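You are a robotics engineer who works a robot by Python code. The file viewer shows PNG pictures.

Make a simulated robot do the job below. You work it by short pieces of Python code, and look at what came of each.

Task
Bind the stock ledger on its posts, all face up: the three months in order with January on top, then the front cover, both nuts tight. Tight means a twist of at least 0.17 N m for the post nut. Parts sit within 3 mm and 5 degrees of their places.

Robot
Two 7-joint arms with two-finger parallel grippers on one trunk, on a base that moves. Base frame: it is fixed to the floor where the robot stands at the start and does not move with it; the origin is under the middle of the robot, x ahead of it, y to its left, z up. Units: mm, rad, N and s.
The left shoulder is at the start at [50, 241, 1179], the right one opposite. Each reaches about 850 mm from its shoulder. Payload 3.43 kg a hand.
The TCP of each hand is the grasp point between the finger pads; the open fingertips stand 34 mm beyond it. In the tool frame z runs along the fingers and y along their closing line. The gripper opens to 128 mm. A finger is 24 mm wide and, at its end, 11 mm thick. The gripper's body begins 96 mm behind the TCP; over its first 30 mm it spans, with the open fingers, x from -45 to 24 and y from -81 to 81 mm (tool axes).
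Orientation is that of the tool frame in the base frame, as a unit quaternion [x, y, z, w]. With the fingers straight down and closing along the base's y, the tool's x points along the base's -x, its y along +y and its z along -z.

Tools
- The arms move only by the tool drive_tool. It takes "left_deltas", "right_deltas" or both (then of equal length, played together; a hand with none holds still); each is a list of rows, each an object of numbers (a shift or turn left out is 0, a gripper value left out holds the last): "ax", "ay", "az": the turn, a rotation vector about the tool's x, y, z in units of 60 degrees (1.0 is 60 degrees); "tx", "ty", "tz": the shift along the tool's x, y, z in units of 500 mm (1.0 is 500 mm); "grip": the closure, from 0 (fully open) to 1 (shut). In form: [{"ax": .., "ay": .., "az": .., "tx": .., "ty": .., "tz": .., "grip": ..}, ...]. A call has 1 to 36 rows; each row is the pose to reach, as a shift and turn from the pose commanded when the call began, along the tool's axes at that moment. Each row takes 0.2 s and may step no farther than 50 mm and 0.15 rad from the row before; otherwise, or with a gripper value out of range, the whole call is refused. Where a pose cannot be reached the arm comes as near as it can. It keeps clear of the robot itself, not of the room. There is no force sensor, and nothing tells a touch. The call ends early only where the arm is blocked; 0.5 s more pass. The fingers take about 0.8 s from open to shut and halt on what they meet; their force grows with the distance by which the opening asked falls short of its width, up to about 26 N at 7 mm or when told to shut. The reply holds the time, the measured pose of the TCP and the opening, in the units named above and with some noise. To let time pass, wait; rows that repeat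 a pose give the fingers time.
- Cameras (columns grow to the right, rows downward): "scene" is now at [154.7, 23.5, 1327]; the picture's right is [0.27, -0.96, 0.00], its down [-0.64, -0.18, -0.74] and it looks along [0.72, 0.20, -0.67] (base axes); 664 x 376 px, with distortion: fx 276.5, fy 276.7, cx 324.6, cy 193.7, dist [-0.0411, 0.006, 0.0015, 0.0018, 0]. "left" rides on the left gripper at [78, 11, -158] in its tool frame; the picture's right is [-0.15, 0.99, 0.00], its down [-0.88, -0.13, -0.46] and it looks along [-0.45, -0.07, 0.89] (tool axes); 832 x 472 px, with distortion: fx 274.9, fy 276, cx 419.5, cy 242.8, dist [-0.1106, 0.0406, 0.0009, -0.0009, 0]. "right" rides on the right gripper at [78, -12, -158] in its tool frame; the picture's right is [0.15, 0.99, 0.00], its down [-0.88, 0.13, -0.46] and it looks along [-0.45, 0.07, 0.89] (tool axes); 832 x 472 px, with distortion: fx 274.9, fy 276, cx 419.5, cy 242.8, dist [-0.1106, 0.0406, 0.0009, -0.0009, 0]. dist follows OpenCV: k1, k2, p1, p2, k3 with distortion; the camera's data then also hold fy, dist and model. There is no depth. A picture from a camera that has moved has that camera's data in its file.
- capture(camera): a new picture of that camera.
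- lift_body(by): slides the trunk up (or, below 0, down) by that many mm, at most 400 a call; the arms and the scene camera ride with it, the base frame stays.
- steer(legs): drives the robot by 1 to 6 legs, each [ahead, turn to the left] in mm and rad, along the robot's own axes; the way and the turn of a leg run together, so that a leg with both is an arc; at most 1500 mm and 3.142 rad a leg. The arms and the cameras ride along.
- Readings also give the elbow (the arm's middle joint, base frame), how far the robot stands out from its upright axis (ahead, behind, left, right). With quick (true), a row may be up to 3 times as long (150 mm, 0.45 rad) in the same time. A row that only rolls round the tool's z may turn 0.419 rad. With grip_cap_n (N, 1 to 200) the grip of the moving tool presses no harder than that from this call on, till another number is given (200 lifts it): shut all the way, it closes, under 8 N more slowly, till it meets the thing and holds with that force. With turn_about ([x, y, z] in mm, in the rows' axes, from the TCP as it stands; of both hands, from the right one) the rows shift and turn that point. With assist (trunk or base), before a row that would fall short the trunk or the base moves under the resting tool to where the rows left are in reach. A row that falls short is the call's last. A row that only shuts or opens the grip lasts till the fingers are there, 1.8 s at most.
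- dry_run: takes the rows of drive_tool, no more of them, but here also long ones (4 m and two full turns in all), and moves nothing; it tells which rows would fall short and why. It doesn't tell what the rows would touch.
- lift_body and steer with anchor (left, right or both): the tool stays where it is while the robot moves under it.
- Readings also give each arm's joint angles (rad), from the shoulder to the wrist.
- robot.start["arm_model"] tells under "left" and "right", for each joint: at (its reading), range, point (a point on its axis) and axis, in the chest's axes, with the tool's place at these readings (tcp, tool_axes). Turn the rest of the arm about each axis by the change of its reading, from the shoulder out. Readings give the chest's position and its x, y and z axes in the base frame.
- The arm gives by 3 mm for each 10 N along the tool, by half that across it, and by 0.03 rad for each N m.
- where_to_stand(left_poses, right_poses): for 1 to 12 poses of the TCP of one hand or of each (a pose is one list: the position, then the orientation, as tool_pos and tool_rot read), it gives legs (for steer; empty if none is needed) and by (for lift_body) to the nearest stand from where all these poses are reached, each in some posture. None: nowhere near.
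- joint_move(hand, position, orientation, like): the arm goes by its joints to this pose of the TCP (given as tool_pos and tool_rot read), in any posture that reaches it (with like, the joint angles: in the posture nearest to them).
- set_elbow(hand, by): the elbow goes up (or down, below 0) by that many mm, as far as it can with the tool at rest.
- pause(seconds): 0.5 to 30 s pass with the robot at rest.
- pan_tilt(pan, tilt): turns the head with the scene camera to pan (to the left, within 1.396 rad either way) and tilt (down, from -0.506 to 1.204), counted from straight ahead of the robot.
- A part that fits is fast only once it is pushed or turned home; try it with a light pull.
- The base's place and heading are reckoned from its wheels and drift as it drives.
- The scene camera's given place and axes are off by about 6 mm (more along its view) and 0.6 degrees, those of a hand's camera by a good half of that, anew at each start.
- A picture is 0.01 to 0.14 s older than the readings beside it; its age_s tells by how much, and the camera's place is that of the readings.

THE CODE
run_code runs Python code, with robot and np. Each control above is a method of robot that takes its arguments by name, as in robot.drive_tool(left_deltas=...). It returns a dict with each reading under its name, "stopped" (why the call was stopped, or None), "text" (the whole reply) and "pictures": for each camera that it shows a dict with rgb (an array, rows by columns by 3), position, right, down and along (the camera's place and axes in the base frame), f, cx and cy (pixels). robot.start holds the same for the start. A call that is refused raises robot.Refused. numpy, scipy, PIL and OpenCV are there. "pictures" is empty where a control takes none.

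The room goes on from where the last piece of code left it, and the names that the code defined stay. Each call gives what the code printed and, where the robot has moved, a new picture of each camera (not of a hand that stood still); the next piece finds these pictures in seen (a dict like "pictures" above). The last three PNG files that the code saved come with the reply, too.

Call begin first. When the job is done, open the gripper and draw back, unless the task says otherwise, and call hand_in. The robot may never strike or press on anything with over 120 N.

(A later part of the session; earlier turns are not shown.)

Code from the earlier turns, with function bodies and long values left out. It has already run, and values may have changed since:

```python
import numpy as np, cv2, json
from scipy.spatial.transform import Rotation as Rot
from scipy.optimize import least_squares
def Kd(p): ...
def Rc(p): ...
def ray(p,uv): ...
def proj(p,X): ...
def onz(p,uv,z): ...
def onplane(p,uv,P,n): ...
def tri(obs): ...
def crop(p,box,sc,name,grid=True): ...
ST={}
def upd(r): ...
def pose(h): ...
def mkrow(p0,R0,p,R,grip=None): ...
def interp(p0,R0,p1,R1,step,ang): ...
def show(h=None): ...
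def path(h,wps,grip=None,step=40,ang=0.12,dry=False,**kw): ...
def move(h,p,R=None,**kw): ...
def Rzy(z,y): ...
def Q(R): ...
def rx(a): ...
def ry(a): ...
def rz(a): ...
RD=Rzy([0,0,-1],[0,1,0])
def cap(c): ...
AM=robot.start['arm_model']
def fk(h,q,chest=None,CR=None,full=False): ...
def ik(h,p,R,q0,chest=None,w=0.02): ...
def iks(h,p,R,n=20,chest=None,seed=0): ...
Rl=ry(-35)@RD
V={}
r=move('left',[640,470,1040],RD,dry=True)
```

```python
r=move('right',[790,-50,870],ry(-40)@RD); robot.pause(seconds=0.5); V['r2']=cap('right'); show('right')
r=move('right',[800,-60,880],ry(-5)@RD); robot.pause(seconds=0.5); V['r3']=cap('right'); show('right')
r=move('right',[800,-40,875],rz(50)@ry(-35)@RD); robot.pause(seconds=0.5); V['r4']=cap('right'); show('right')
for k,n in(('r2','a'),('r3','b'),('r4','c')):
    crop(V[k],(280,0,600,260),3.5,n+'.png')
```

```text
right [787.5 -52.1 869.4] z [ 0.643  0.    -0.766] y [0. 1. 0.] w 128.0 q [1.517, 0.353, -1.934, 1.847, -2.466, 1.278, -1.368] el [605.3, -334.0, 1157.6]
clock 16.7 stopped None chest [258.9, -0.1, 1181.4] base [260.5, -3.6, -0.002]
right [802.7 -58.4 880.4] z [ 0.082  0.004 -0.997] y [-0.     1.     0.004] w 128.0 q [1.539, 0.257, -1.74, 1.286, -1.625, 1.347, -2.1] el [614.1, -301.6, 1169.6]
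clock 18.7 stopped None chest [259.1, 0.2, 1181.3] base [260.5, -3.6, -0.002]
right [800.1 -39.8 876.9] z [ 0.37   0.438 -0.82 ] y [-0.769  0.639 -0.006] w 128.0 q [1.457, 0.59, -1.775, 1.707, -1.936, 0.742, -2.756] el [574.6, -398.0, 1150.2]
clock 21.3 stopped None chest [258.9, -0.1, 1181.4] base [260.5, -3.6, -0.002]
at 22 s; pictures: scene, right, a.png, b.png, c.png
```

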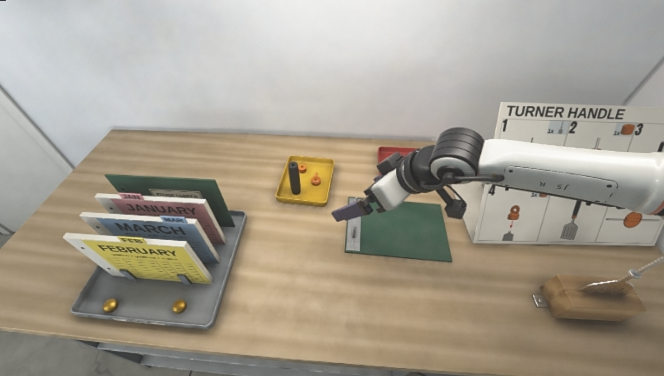

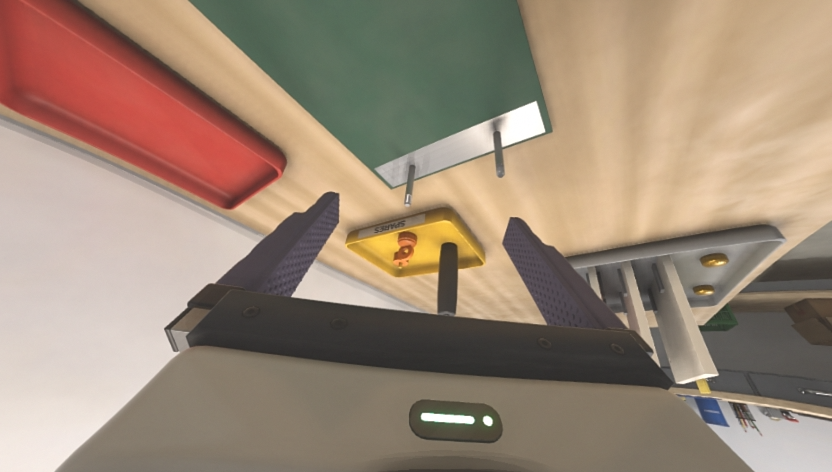

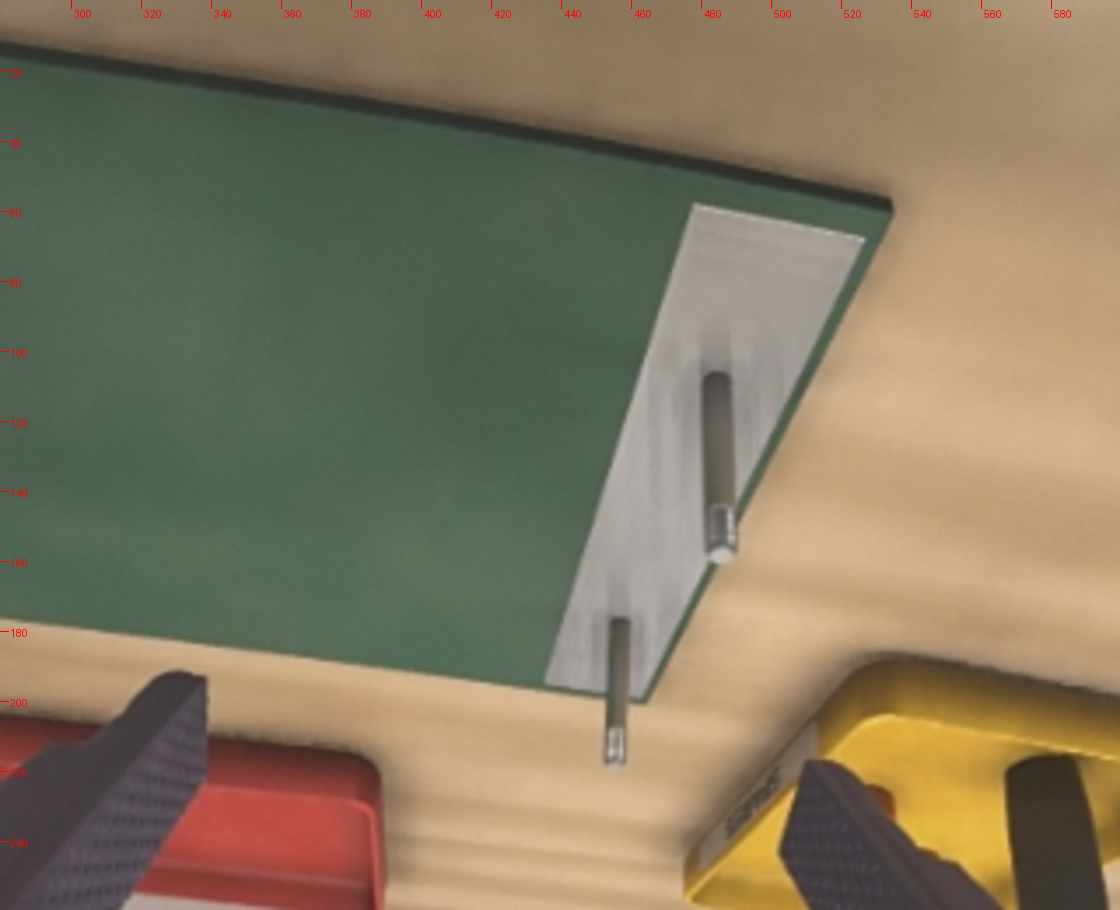

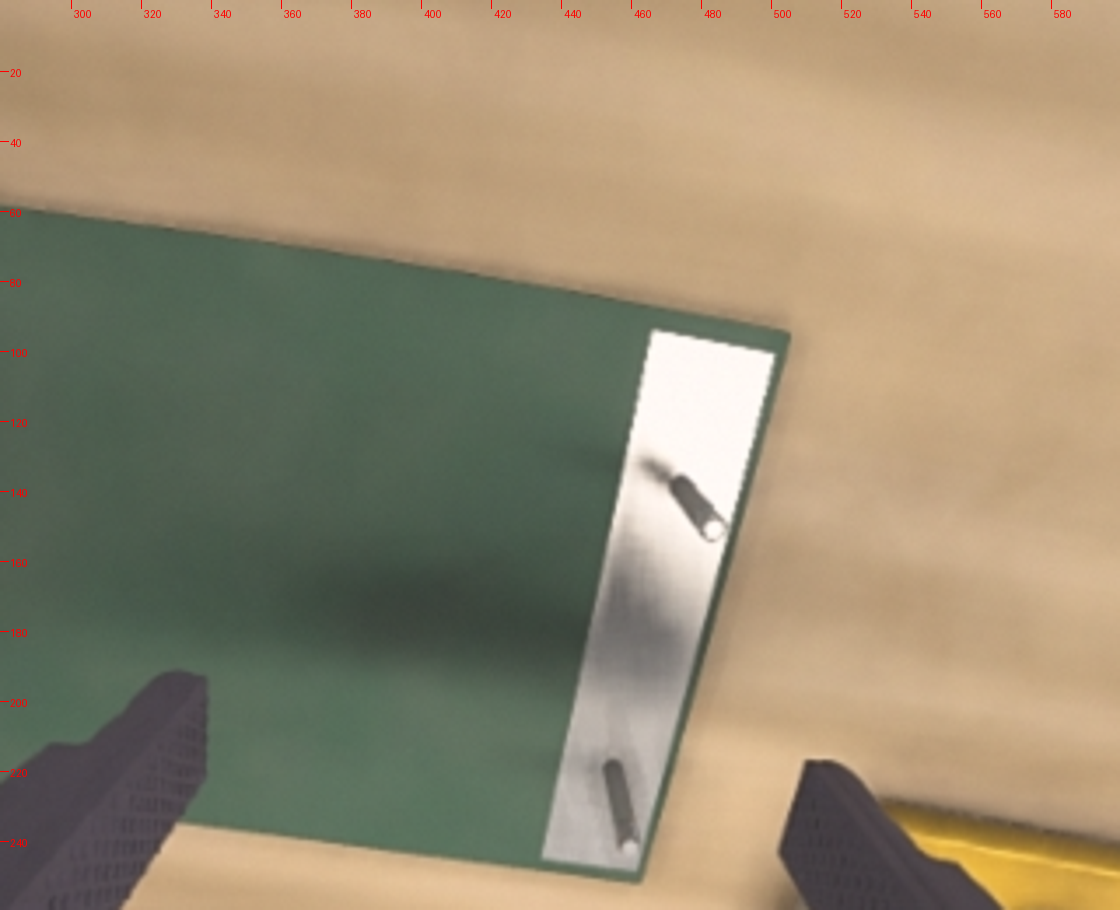

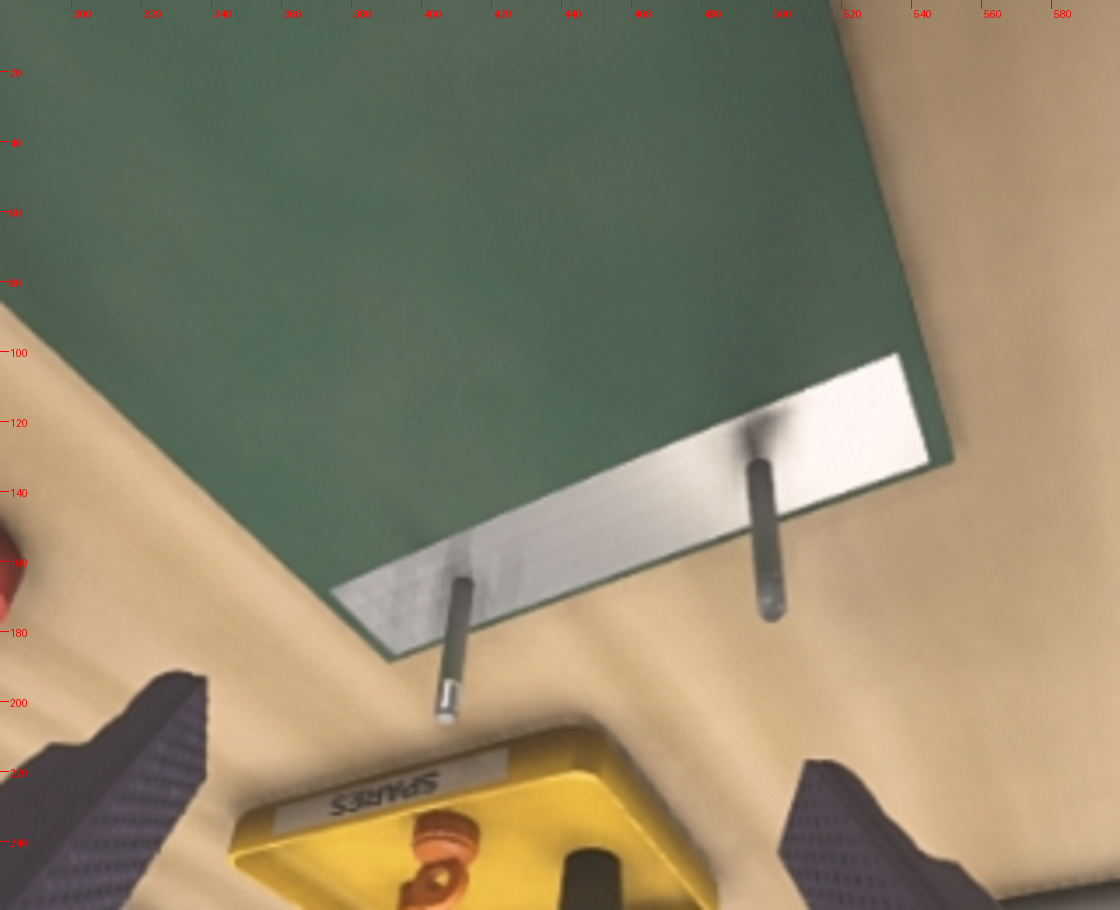

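```python
def cv_(pts,x0,y0,sc): return {k:(x0+v[0]/sc-.5,y0+v[1]/sc-.5) for k,v in pts.items()}
OB={}
OB['r2']=cv_(dict(nT=(721,553),nB=(716,378),fT=(615,762),fB=(620,622),sNL=(865,240),sNR=(693,204),sFR=(545,682),sFL=(642,696),cNL=(892,212),cFL=(648,703)),280,0,3.5)
OB['r3']=cv_(dict(nT=(713,529),nB=(679,484),fT=(630,847),fB=(612,767),sNL=(774,354),sNR=(652,330),sFR=(542,857),sFL=(636,870),cNL=(790,332),cFL=(641,883)),280,0,3.5)
OB['r4']=cv_(dict(nT=(772,612),nB=(758,465),fT=(446,717),fB=(463,582),sNL=(928,462),sNR=(897,353),sFR=(331,592),sFL=(397,656),cNL=(954,461),cFL=(390,661)),280,0,3.5)
OB['r1']=cv_(dict(nT=(883,172),nB=(866,20),fT=(748,516),fB=(746,372),sFR=(651,467),cFL=(774,497)),300,60,4.5)
PT={}
for k in OB['r2']:
    X,e=tri([(V[v],OB[v][k]) for v in OB if k in OB[v]]); PT[k]=X; print(k,X,e)
print(np.linalg.norm(PT['nT']-PT['fT']))
r=path('right',[([720,-150,1000],ry(-15)@RD)]); show('right')
r=move('left',[640,470,1040],RD); show('left'); V['l1']=cap('left')
crop(V['l1'],(150,60,560,320),3,'a.png')
```

```text
nT [751.622 -20.833 827.085] [0.2, 1.4, 1.9, 1.8]
nB [751.38  -21.051 783.41 ] [0.2, 1.2, 1.6, 1.7]
fT [831.402 -20.765 826.308] [0.6, 1.3, 1.3, 1.6]
fB [831.302 -21.225 783.437] [0.2, 1.2, 1.5, 1.6]
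sNL [717.838  -5.449 783.728] [0.8, 1.0, 1.5]
sNR [717.489 -35.171 784.092] [0.8, 1.1, 1.5]
sFR [864.299 -36.023 784.055] [0.5, 1.3, 1.2, 1.8]
sFL [864.932  -5.663 783.046] [0.7, 0.9, 0.8]
cNL [712.66   -3.073 783.468] [0.8, 1.0, 1.3]
cFL [870.048  -3.424 782.007] [0.3, 1.4, 1.4, 1.7]
79.78427089027275
right [ 718.1 -150.9  998.6] z [ 0.258  0.003 -0.966] y [0.003 1.    0.004] w 128.0 q [1.805, 0.721, -1.676, 1.998, -1.639, 1.463, -1.859] el [547.0, -432.3, 1229.4]
clock 23.9 stopped None chest [259.2, 0.4, 1176.2] base [260.5, -3.6, -0.002]
left [ 640.3  470.1 1040.9] z [-0.002  0.002 -1.   ] y [0.002 1.    0.002] w 127.8 q [-0.117, 2.117, 0.0, 1.777, 2.086, -1.354, 0.182] el [348.8, 503.3, 1332.8]
clock 25.4 stopped None chest [259.0, 0.3, 1176.0] base [260.5, -3.6, -0.002]
at 25 s; pictures: scene, right, left, a.png
```

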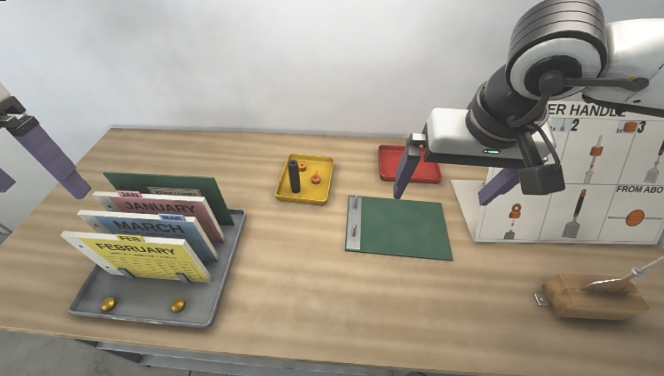

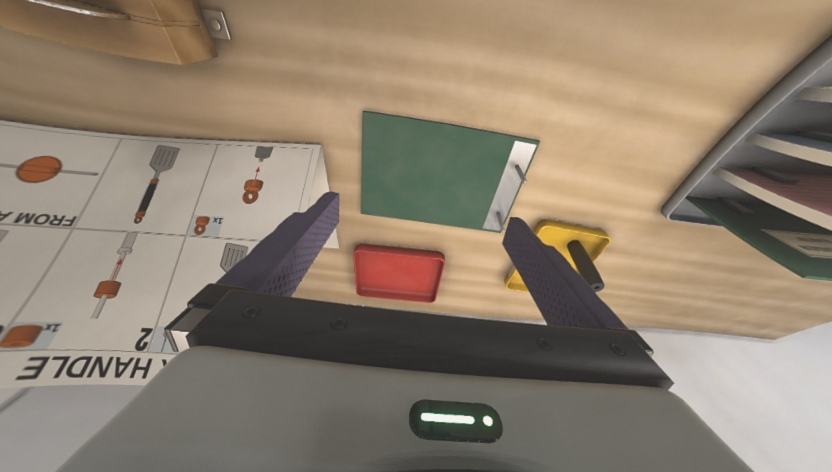

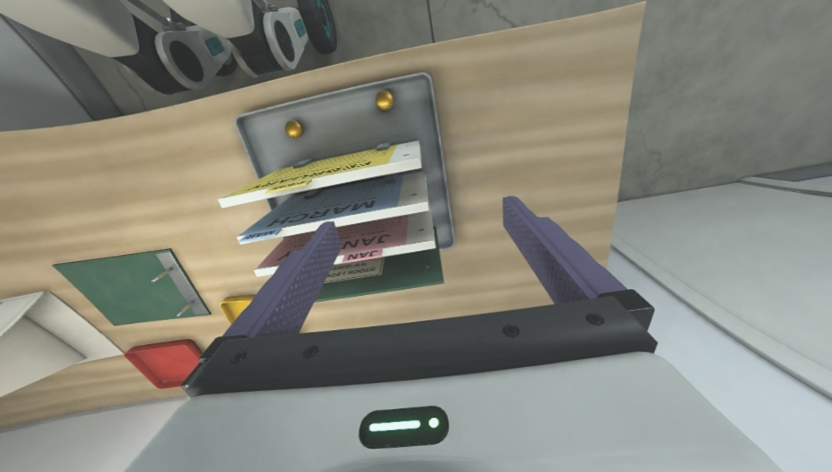

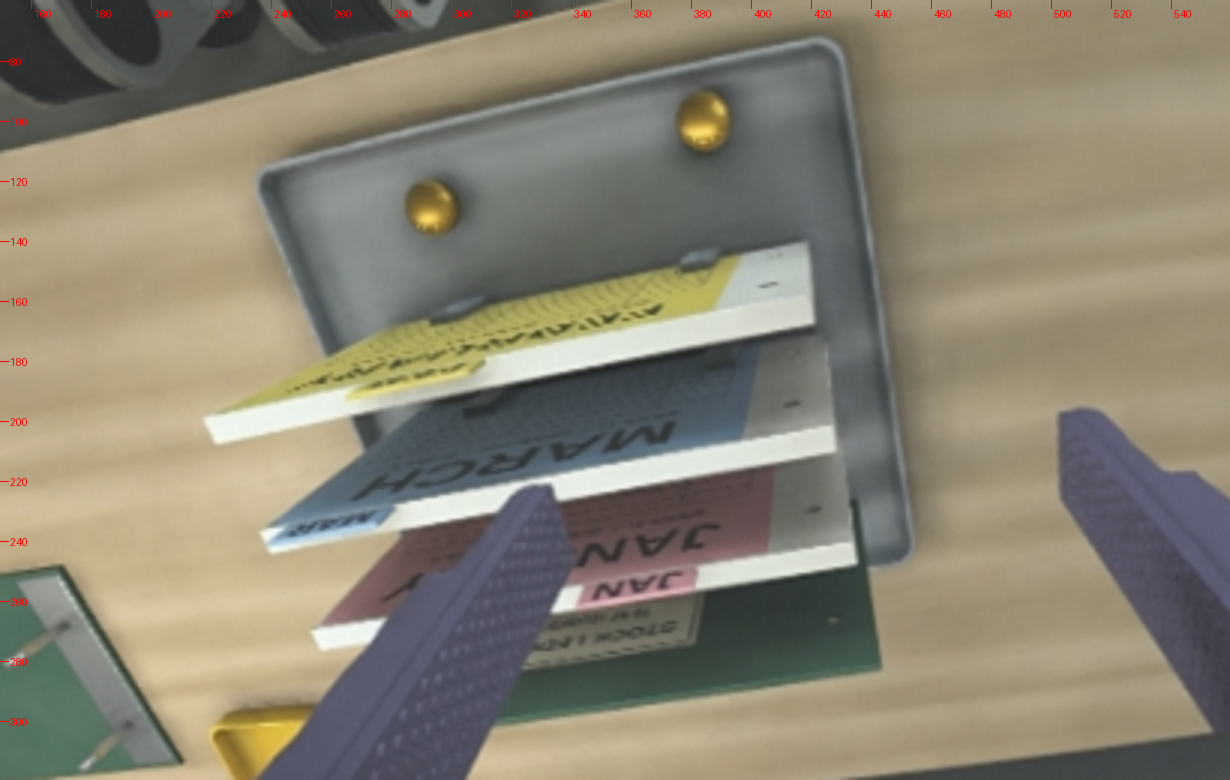

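```python
V['r5']=seen['right']; V['s1']=seen['scene']
r=move('left',[760,380,1030],RD); show('left'); V['l2']=cap('left')
r=move('left',[660,400,1030],ry(-25)@RD); show('left'); V['l3']=cap('left')
crop(V['l2'],(200,0,640,280),3,'a.png');crop(V['l3'],(200,0,640,280),3,'b.png')
```

```text
left [ 759.3  377.5 1031.7] z [ 0.  0. -1.] y [0.002 1.    0.   ] w 127.8 q [-0.716, 2.382, 0.496, 1.471, 2.215, -1.295, 0.29] el [476.8, 445.4, 1337.3]
clock 26.7 stopped None chest [258.5, 0.6, 1174.9] base [260.5, -3.6, -0.002]
left [ 659.9  399.8 1027.6] z [ 0.425 -0.002 -0.905] y [ 0.     1.    -0.002] w 127.8 q [0.401, 1.887, -0.318, 2.231, 1.618, -1.101, 0.609] el [293.5, 537.8, 1263.7]
clock 28.4 stopped None chest [258.6, 0.4, 1174.4] base [260.6, -3.6, -0.002]
at 28 s; pictures: scene, left, a.png, b.png
```

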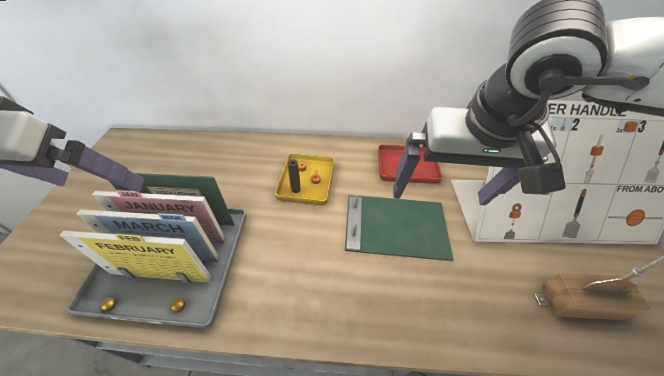

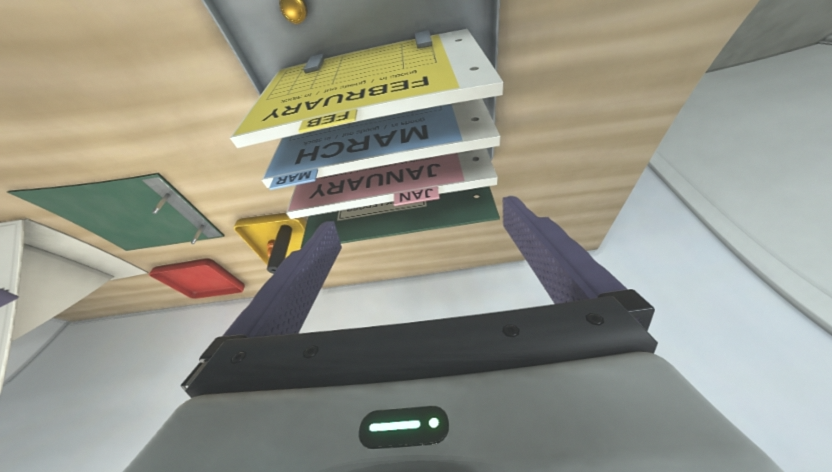

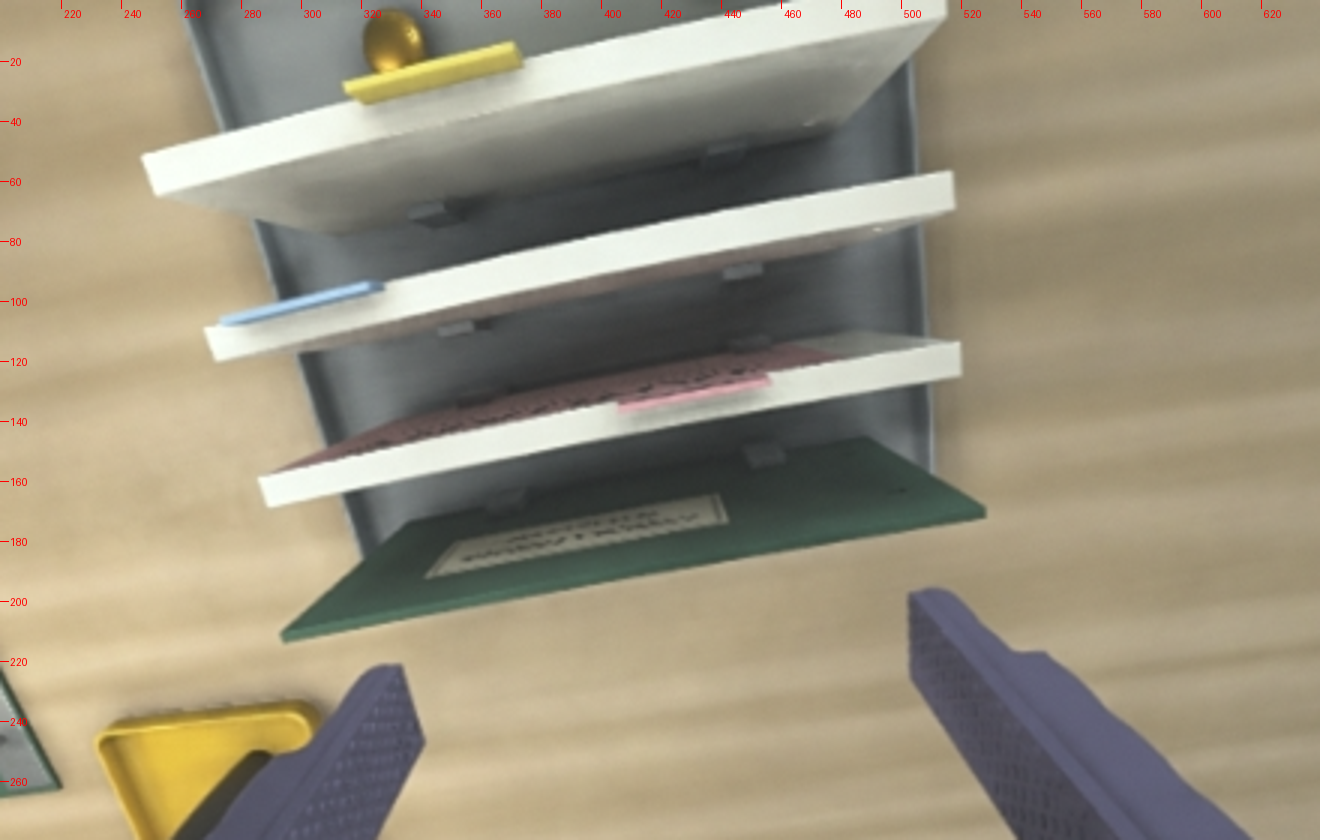

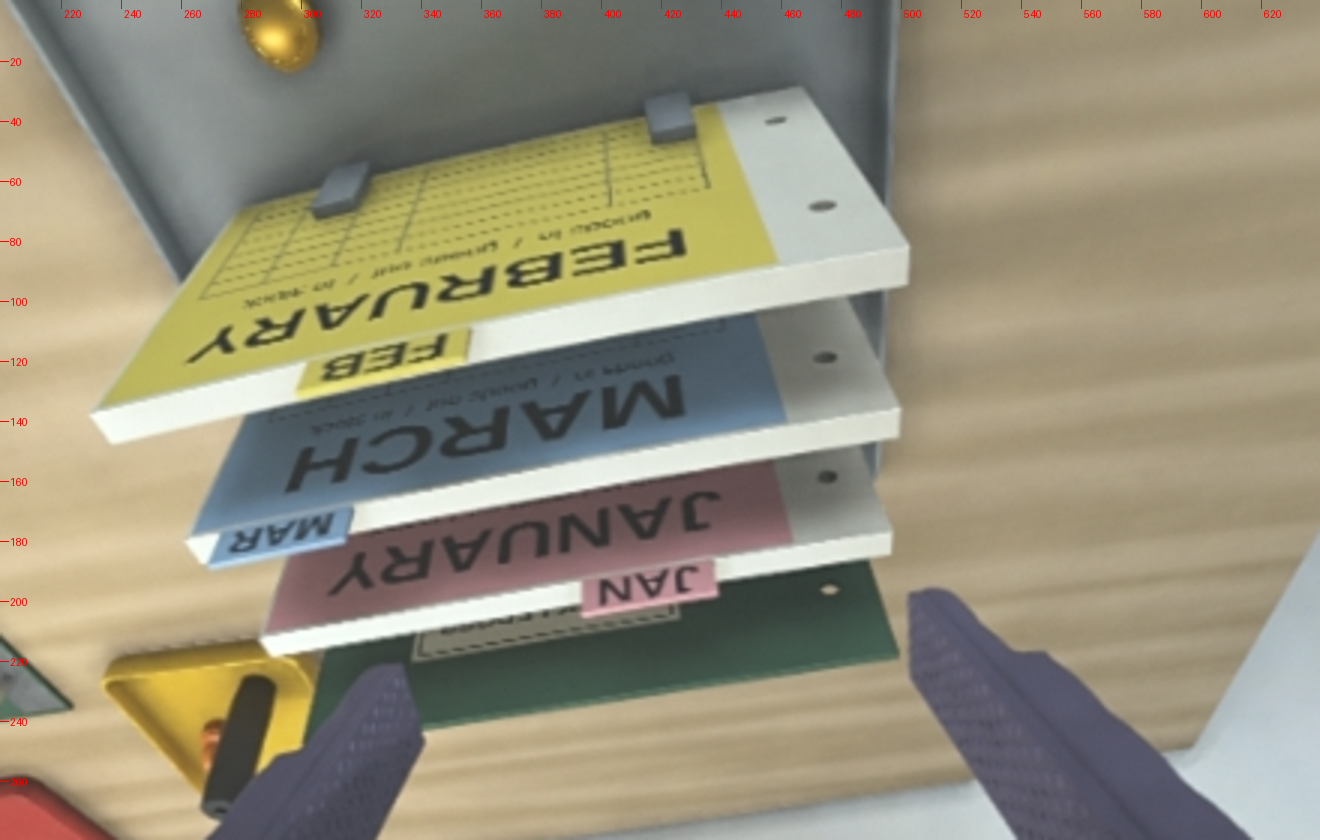

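```python
OL={}
OL['l1']=cv_(dict(fLf=(812,294),fLb=(815,324),fRf=(204,418),fRb=(215,444),mLf=(834,425),mLb=(836,452),mRf=(261,531),mRb=(270,553),jLf=(855,542),jLb=(858,565),jRf=(311,631),jRb=(319,651),cL=(882,668),fBL=(808,241),fH=(768,286),mH=(792,404),jH=(813,510),cH=(832,620),nutL=(704,121),nutR=(432,207)),150,60,3)
OL['l2']=cv_(dict(fLb=(947,14),fRf=(141,156),fRb=(156,196),mLf=(952,171),mLb=(956,208),mRf=(204,329),mRb=(216,361),jLf=(961,341),jLb=(962,374),jRf=(259,479),jRb=(269,507),cL=(987,514),cR=(282,637),cH=(897,491),cBL=(866,437),cBR=(408,522),nutR=(394,42)),200,0,3)
OL['l3']=cv_(dict(fLf=(909,245),fLb=(908,284),fRf=(90,414),fRb=(112,443),mLf=(901,408),mLb=(899,436),mRf=(186,540),jLf=(892,531),jLb=(891,553),jRf=(261,638),jRb=(273,657),cL=(899,657),fBL=(802,87),fH=(822,206),fH2=(775,121),mH=(825,357),jH=(827,477),cH=(829,590)),200,0,3)
PL={}
for k in sorted(set(sum([list(o) for o in OL.values()],[]))):
    ob=[(V[v],OL[v][k]) for v in OL if k in OL[v]]
    if len(ob)>1:
        X,e=tri(ob); PL[k]=X; print(k,X,e)
n=np.cross(PL['fLf']-PL['fRf'],PL['fLf']-PL['fBL']); n/=np.linalg.norm(n); print(n)
for uv in [(808,207),(837,204),(775,121)]:
    print(onplane(V['l3'],(200+uv[0]/3-.5,uv[1]/3-.5),PL['fLf'],n))
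print(onz(V['l2'],OL['l2']['cR'],PL['cL'][2]))
crop(V['l3'],(440,20,520,210),6,'a.png')
```

```text
cH [746.555 462.438 905.555] [0.6, 0.4, 0.2]
cL [748.552 480.662 942.024] [1.0, 0.6, 0.5]
fBL [607.78  473.076 792.012] [0.1, 0.1]
fH [609.101 458.82  901.223] [0.3, 0.3]
fLb [619.298 474.449 931.405] [0.8, 0.5, 0.6]
fLf [609.226 474.275 932.239] [0.1, 0.1]
fRb [625.721 255.202 930.347] [0.8, 1.3, 0.5]
fRf [616.082 255.173 930.425] [0.7, 1.0, 0.7]
jH [696.962 461.479 901.672] [0.1, 0.1]
jLb [708.496 476.914 931.455] [0.6, 0.3, 0.4]
jLf [699.28  476.816 931.112] [0.6, 0.3, 0.3]
jRb [714.394 259.1   932.531] [1.1, 1.3, 0.3]
jRf [705.694 258.557 931.22 ] [1.0, 1.0, 0.3]
mH [653.203 460.225 900.74 ] [0.1, 0.1]
mLb [663.849 475.516 931.655] [1.2, 0.8, 0.7]
mLf [654.714 475.572 930.686] [0.9, 0.6, 0.8]
mRb [670.165 257.166 930.82 ] [1.0, 1.0]
mRf [661.124 256.773 930.593] [0.6, 0.8, 0.5]
nutR [563.36  301.768 794.856] [0.5, 0.5]
[ 0.999  0.031 -0.011]
[609.459 455.622 898.919]
[609.234 463.25  900.288]
[608.566 458.514 823.119]
[754.768 254.747 942.024]
at 28 s; pictures: a.png
```

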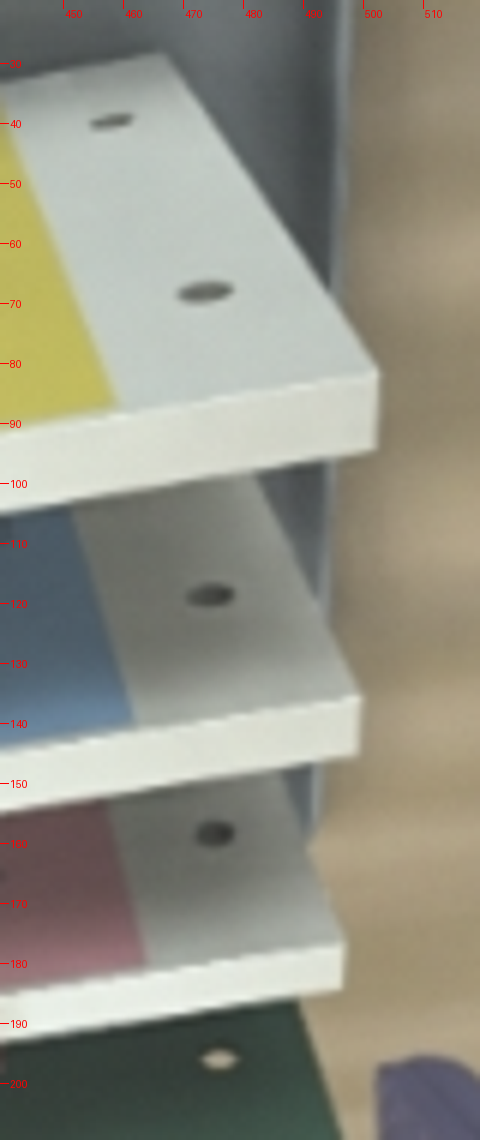

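```python
r=move('right',[600,-280,1060],RD); show('right')
RL=Rzy([0,0,-1],[-1,0,0]); print(RL)   # camera side toward -y
r=path('left',[([680,330,1060],rz(30)@RD),([760,100,1050],RL)],dry=True)
```

```text
right [ 599.3 -281.2 1059.5] z [ 0.004  0.002 -1.   ] y [0.002 1.    0.002] w 128.0 q [1.957, 1.185, -1.567, 2.183, -1.241, 1.777, -2.112] el [433.8, -520.5, 1224.7]
clock 30.0 stopped None chest [259.5, 0.3, 1176.1] base [260.5, -3.5, -0.002]
[[-0. -1.  0.]
 [-1.  0.  0.]
 [-0.  0. -1.]]
every row is in reach
at 30 s; pictures: scene, right
```

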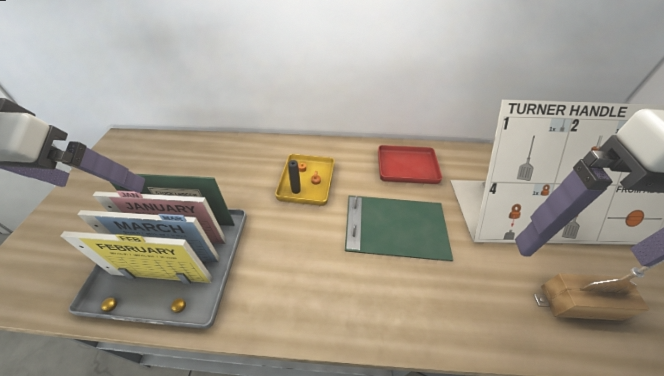

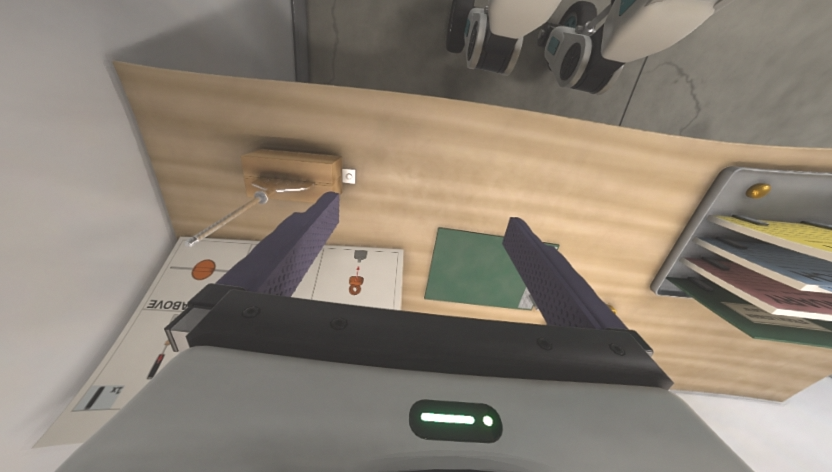

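```python
def capp(c):
    p=cap(c)
    if c!='scene': p['tool']=pose(c)
    return p
r=path('left',[([680,330,1060],rz(30)@RD),([760,100,1050],RL),([780,20,890],RL)]); robot.pause(seconds=0.5); V['l4']=capp('left'); show('left')
for i in range(4):
    p=capp('left'); print(p['position'],p['along'],p['tool'][0],ST['left_tool_rot'])
r=move('left',[800,-10,880],RD); robot.pause(seconds=0.5); V['l5']=capp('left'); show('left')
r=move('left',[790,-10,875],ry(-40)@RD); robot.pause(seconds=0.5); V['l6']=capp('left'); show('left')
for k,n in(('l4','a'),('l5','b'),('l6','c')):
    crop(V[k],(280,0,600,260),3.5,n+'.png')
```

```text
left [776.8  19.6 886.7] z [-0.     0.006 -1.   ] y [-1.    -0.003 -0.   ] w 127.8 q [1.614, 0.147, -1.817, 1.234, 1.689, -1.367, 2.644] el [618.4, 265.6, 1182.9]
clock 36.8 stopped None chest [258.9, 0.0, 1175.9] base [260.5, -3.6, -0.002]
[ 765.2  -59.5 1047.5] [ 0.068  0.454 -0.888] [776.8  19.6 886.7] [0.708, -0.706, -0.002, -0.002]
[ 765.2  -59.5 1047.5] [ 0.068  0.454 -0.888] [776.8  19.6 886.7] [0.708, -0.706, -0.002, -0.002]
[ 765.2  -59.5 1047.5] [ 0.068  0.454 -0.888] [776.8  19.6 886.7] [0.708, -0.706, -0.002, -0.002]
[ 765.2  -59.5 1047.5] [ 0.068  0.454 -0.888] [776.8  19.6 886.7] [0.708, -0.706, -0.002, -0.002]
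left [803.   -6.  882.6] z [-0.006 -0.002 -1.   ] y [-0.     1.    -0.002] w 127.8 q [1.555, 0.019, -1.752, 0.988, 1.665, -1.414, 0.962] el [622.5, 224.8, 1164.0]
clock 40.5 stopped None chest [258.7, 0.6, 1172.1] base [260.5, -3.6, -0.002]
left [791.4  -9.8 875.8] z [ 0.649  0.    -0.76 ] y [-0.005  1.    -0.004] w 127.8 q [1.62, 0.117, -2.04, 1.703, 0.796, -1.227, 1.899] el [619.5, 257.7, 1190.9]
clock 42.6 stopped None chest [257.1, 0.9, 1183.8] base [260.5, -3.6, -0.002]
at 43 s; pictures: scene, left, a.png, b.png, c.png
```

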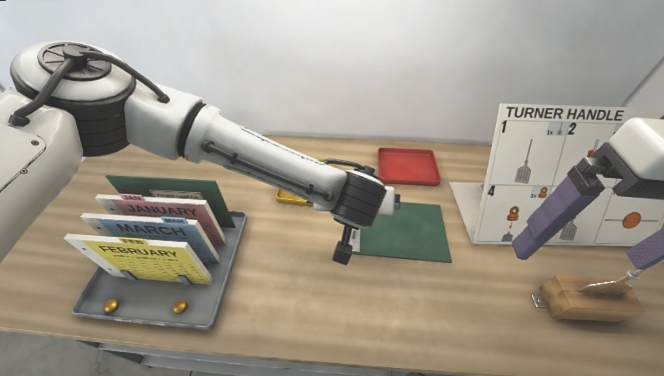

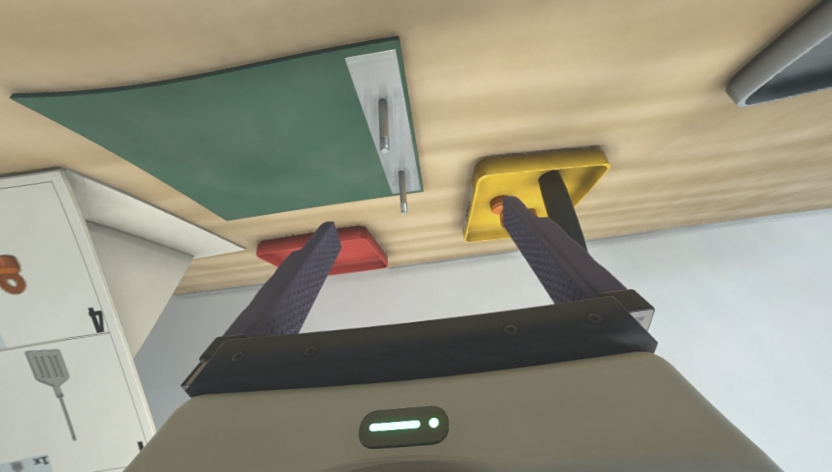

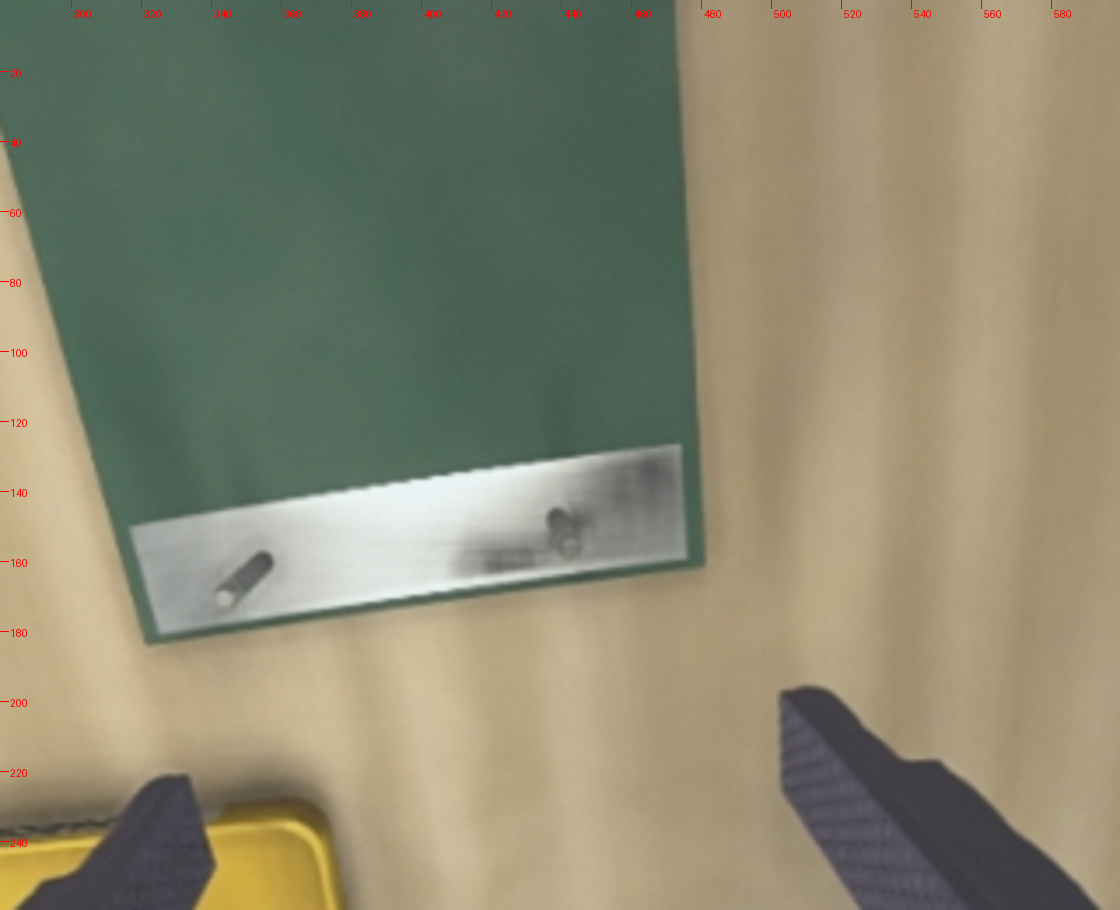

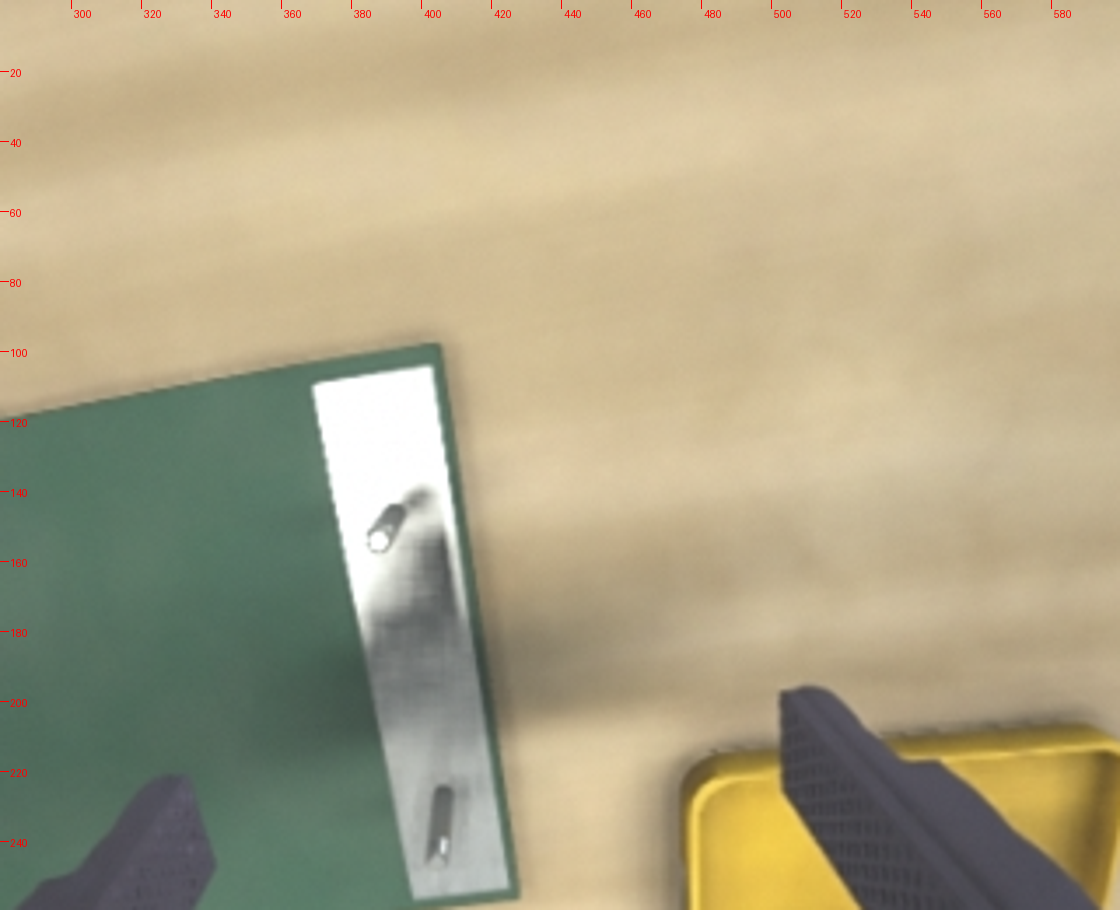

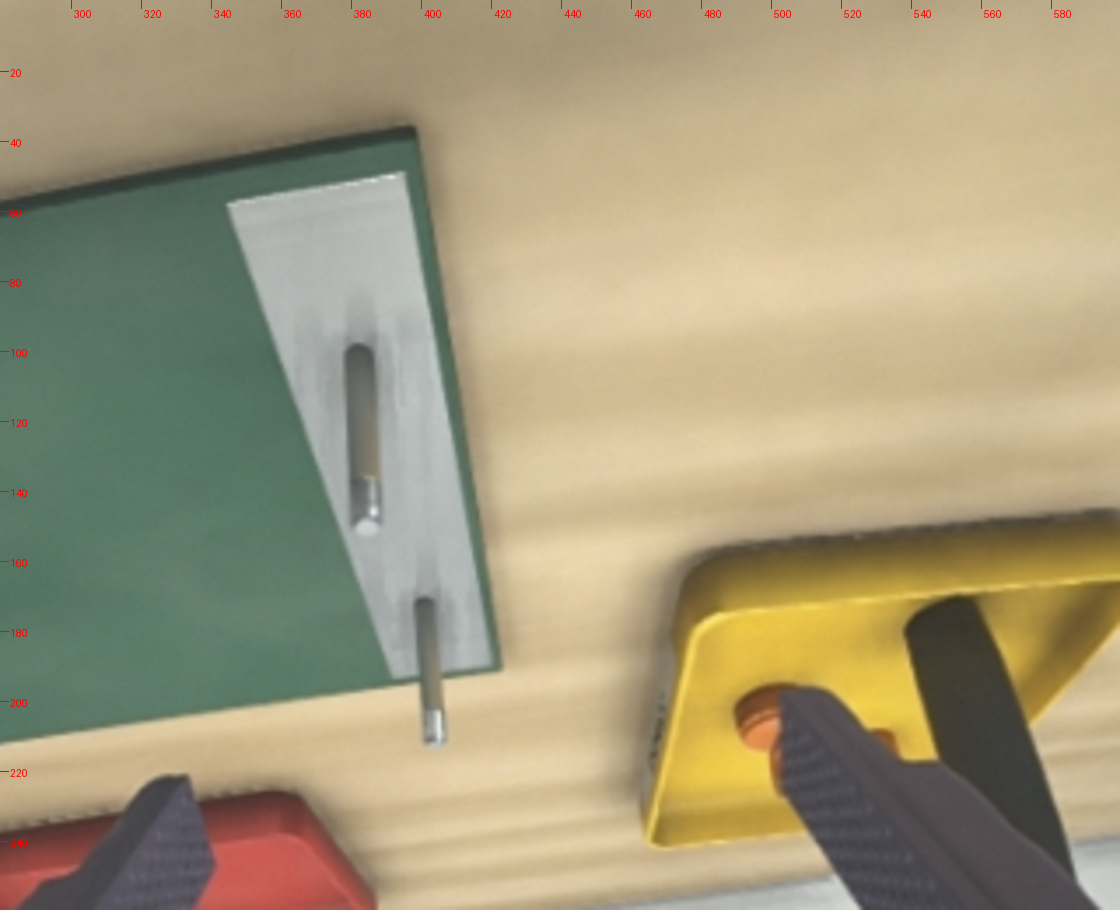

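```python
OB['l4']=cv_(dict(nT=(569,546),nB=(558,518),fT=(225,598),fB=(263,561),sNL=(686,557),sNR=(681,444),sFR=(130,527),sFL=(159,634),cNL=(705,565),cFL=(147,645)),280,0,3.5)
OB['l5']=cv_(dict(nT=(378,541),nB=(394,514),fT=(437,860),fB=(443,793),sNL=(432,366),sNR=(313,385),sFR=(414,899),sFL=(509,888),cNL=(440,344),cFL=(520,898)),280,0,3.5)
OB['l6']=cv_(dict(nT=(367,526),nB=(359,352),fT=(435,742),fB=(425,601),sNL=(404,173),sNR=(227,205),sFR=(392,678),sFL=(494,664),cNL=(416,140),cFL=(502,670)),280,0,3.5)
for k in OB['r2']:
    X,e=tri([(V[v],OB[v][k]) for v in ('l4','l5','l6')]); print(k,X,e,X-PT[k])
for v in ('l4','l5','l6'):
    p,R=V[v]['tool']; print(R.T@(V[v]['position']-p),R.T@V[v]['along'],R.T@V[v]['right'])
def corr(p,c):
    R=Rc(p); q=dict(p); q['position']=np.array(p['position'])+R@c[:3]; R2=R@Rot.from_rotvec(c[3:6]).as_matrix()
    q['right'],q['down'],q['along']=R2[:,0],R2[:,1],R2[:,2]; return q
ALL={}
for v in OB: ALL[v]=dict(OB[v])
for v in OL: ALL.setdefault(v,{}).update({'L'+k:x for k,x in OL[v].items() if k in PL})
X0={**PT,**{'L'+k:x for k,x in PL.items()}}
def BA(ALL,X0,verbose=True,posenoise=None):
    names=list(X0); views=list(ALL)
    def unpack(x): return {'l':x[:6],'r':x[6:12],'s':x[12:18]},dict(zip(names,x[18:18+3*len(names)].reshape(-1,3))),x[18+3*len(names):].reshape(-1,3)
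    def f(x,rep=False):
        C,X,D=unpack(x); res=[]
        for i,v in enumerate(views):
            q=corr(V[v],C[v[0]]); 
            if posenoise: q['position']=q['position']+D[i]
            ks=list(ALL[v]); e=(proj(q,[X[k] for k in ks])-np.array([ALL[v][k] for k in ks]))
            if rep: print(v,'rms',np.sqrt((e**2).mean()).round(2),'mean',e.mean(0),D[i] if posenoise else '')
            res.append(e.ravel()/0.4)
        for c,sg in(('l',1),('r',1),('s',1.8)): res.append(C[c][:3]/(3*sg)); res.append(C[c][3:]/(0.006*sg))
        if posenoise: res.append(D.ravel()/posenoise)
        return np.concatenate(res)
    x0=np.r_[np.zeros(18),np.concatenate([X0[k] for k in names]),np.zeros(3*len(views) if posenoise else 0)]
    r=least_squares(f,x0,loss='soft_l1',x_scale='jac'); f(r.x,verbose); C,X,D=unpack(r.x); return C,X
C,X=BA(ALL,X0)
print(C); print({k:X[k] for k in PT})
```

```text
nT [753.605 -22.755 831.101] [1.9, 1.3, 1.3] [ 1.984 -1.922  4.016]
nB [753.261 -22.898 788.3  ] [2.1, 1.7, 1.3] [ 1.882 -1.848  4.89 ]
fT [831.286 -23.315 830.439] [2.2, 0.9, 1.6] [-0.116 -2.55   4.131]
fB [831.714 -23.574 787.8  ] [2.1, 1.2, 1.2] [ 0.413 -2.349  4.364]
sNL [720.715  -7.98  788.588] [1.8, 1.2, 1.2] [ 2.877 -2.532  4.86 ]
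sNR [720.214 -36.842 789.625] [2.0, 1.5, 1.4] [ 2.725 -1.671  5.533]
sFR [864.402 -38.401 788.319] [2.3, 0.8, 1.8] [ 0.104 -2.378  4.264]
sFL [865.097  -9.015 787.967] [2.1, 1.2, 1.2] [ 0.165 -3.352  4.92 ]
cNL [715.977  -5.226 788.636] [1.8, 1.4, 1.2] [ 3.318 -2.152  5.168]
cFL [869.359  -6.591 787.59 ] [2.2, 0.8, 1.5] [-0.689 -3.167  5.583]
[  78.156   11.822 -161.245] [-0.449 -0.069  0.891] [-0.149  0.989  0.001]
[  77.951   10.583 -158.257] [-0.451 -0.065  0.89 ] [-0.145  0.989 -0.001]
[  79.297   11.233 -159.295] [-0.448 -0.07   0.891] [-0.149  0.989  0.003]
r2 rms 0.36 mean [0.179 0.315] 
r3 rms 0.75 mean [-0.818 -0.146] 
r4 rms 0.16 mean [-0.05  -0.018] 
r1 rms 0.99 mean [ 1.271 -0.4  ] 
l4 rms 0.31 mean [0.039 0.015] 
l5 rms 0.36 mean [-0.108  0.277] 
l6 rms 0.28 mean [ 0.097 -0.127] 
l1 rms 0.31 mean [ 0.2   -0.029] 
l2 rms 0.21 mean [-0.167 -0.048] 
l3 rms 0.21 mean [-0.026  0.033] 
{'l': array([-0.67 , -1.586, -1.924,  0.005,  0.008, -0.005]), 'r': array([-4.181,  2.213, -0.277,  0.011,  0.003,  0.009]), 's': array([ 0., -0., -0., -0., -0., -0.])}
{'nT': array([752.289, -23.325, 827.579]), 'nB': array([751.707, -23.398, 783.695]), 'fT': array([832.034, -23.391, 826.174]), 'fB': array([832.054, -23.586, 782.635]), 'sNL': array([718.275,  -8.244, 785.077]), 'sNR': array([717.943, -37.904, 785.442]), 'sFR': array([865.275, -38.444, 782.949]), 'sFL': array([865.937,  -8.401, 782.441]), 'cNL': array([713.314,  -5.677, 784.739]), 'cFL': array([870.913,  -5.833, 781.09 ])}
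at 43 s; pictures: none, as the robot has not moved
```

```python
C,X=BA(ALL,X0,posenoise=1.0); print(C); print({k:X[k] for k in PT})
def gray(p): return cv2.cvtColor(p['rgb'],cv2.COLOR_RGB2GRAY).astype(np.float32)
def shift(pa,pb,box):
    x0,y0,x1,y1=box; a=gray(pa);b=gray(pb)
    M=np.eye(2,3,dtype=np.float32); M[0,2]=x0;M[1,2]=y0
    cc,M=cv2.findTransformECC(a[y0:y1,x0:x1],b,M,cv2.MOTION_TRANSLATION,(3,50,1e-5),None,3)
    return np.array([M[0,2]-x0,M[1,2]-y0])
for i in range(6):
    upd(robot.pause(seconds=0.7)); p=capp('left')
    print(p['position'],p['along'],p['tool'][0],fk('left',ST['left_joint angles'])[0],ST['chest position'],shift(V['l6'],p,(335,30,430,220)))
```

```text
r2 rms 0.16 mean [-0.007  0.004] [ 0.085 -0.02   0.744]
r3 rms 0.16 mean [0.004 0.003] [ 0.099 -0.583 -1.153]
r4 rms 0.18 mean [-0.01  -0.021] [ 0.406 -0.177  0.087]
r1 rms 0.11 mean [0.032 0.006] [-1.012  0.966 -0.055]
l4 rms 0.16 mean [-0.003 -0.003] [ 0.265 -0.274 -1.225]
l5 rms 0.18 mean [0.012 0.006] [0.03  0.175 0.544]
l6 rms 0.21 mean [0.021 0.006] [-0.136  0.096  0.467]
l1 rms 0.22 mean [ 0.023 -0.001] [ 0.256  0.62  -0.131]
l2 rms 0.14 mean [-0.003 -0.001] [-0.544 -0.43   0.632]
l3 rms 0.12 mean [ 0.002 -0.001] [ 0.236 -0.133 -0.442]
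{'l': array([-0.247, -2.388, -1.763, -0.001,  0.004,  0.001]), 'r': array([-2.847, -0.194, -0.264, -0.001, -0.001,  0.006]), 's': array([ 0., -0.,  0.,  0.,  0., -0.])}
{'nT': array([752.559, -23.132, 827.64 ]), 'nB': array([752.264, -23.114, 783.959]), 'fT': array([831.692, -23.631, 827.211]), 'fB': array([831.862, -23.762, 784.193]), 'sNL': array([719.094,  -7.976, 784.893]), 'sNR': array([718.684, -37.558, 785.24 ]), 'sFR': array([864.778, -38.682, 784.861]), 'sFL': array([865.497,  -8.979, 784.461]), 'cNL': array([714.183,  -5.333, 784.456]), 'cFL': array([870.255,  -6.381, 783.382])}
[627.7   1.  945.5] [ 0.92  -0.067 -0.387] [791.8 -10.  875.9] [789.086  -8.995 875.25 ] [256.9, 0.8, 1183.8] [-0.112 -0.068]
[627.7   1.  945.5] [ 0.92  -0.067 -0.387] [791.8  -9.9 875.8] [789.086  -8.995 875.25 ] [256.9, 0.8, 1183.8] [-0.19  -0.096]
[627.7   1.  945.5] [ 0.92  -0.067 -0.387] [791.8  -9.9 875.9] [789.086  -8.995 875.25 ] [256.9, 0.8, 1183.8] [-0.21  -0.108]
[627.7   1.  945.5] [ 0.92  -0.067 -0.387] [791.8  -9.9 875.9] [789.086  -8.995 875.25 ] [256.9, 0.8, 1183.8] [-0.174 -0.091]
[627.7   1.  945.5] [ 0.92  -0.067 -0.387] [791.8 -10.  875.9] [789.086  -8.995 875.25 ] [256.9, 0.8, 1183.8] [-0.157 -0.081]
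[627.7   1.  945.5] [ 0.92  -0.067 -0.387] [791.8 -10.  875.9] [789.086  -8.995 875.25 ] [256.9, 0.8, 1183.8] [-0.148 -0.077]
at 47 s; pictures: scene
```

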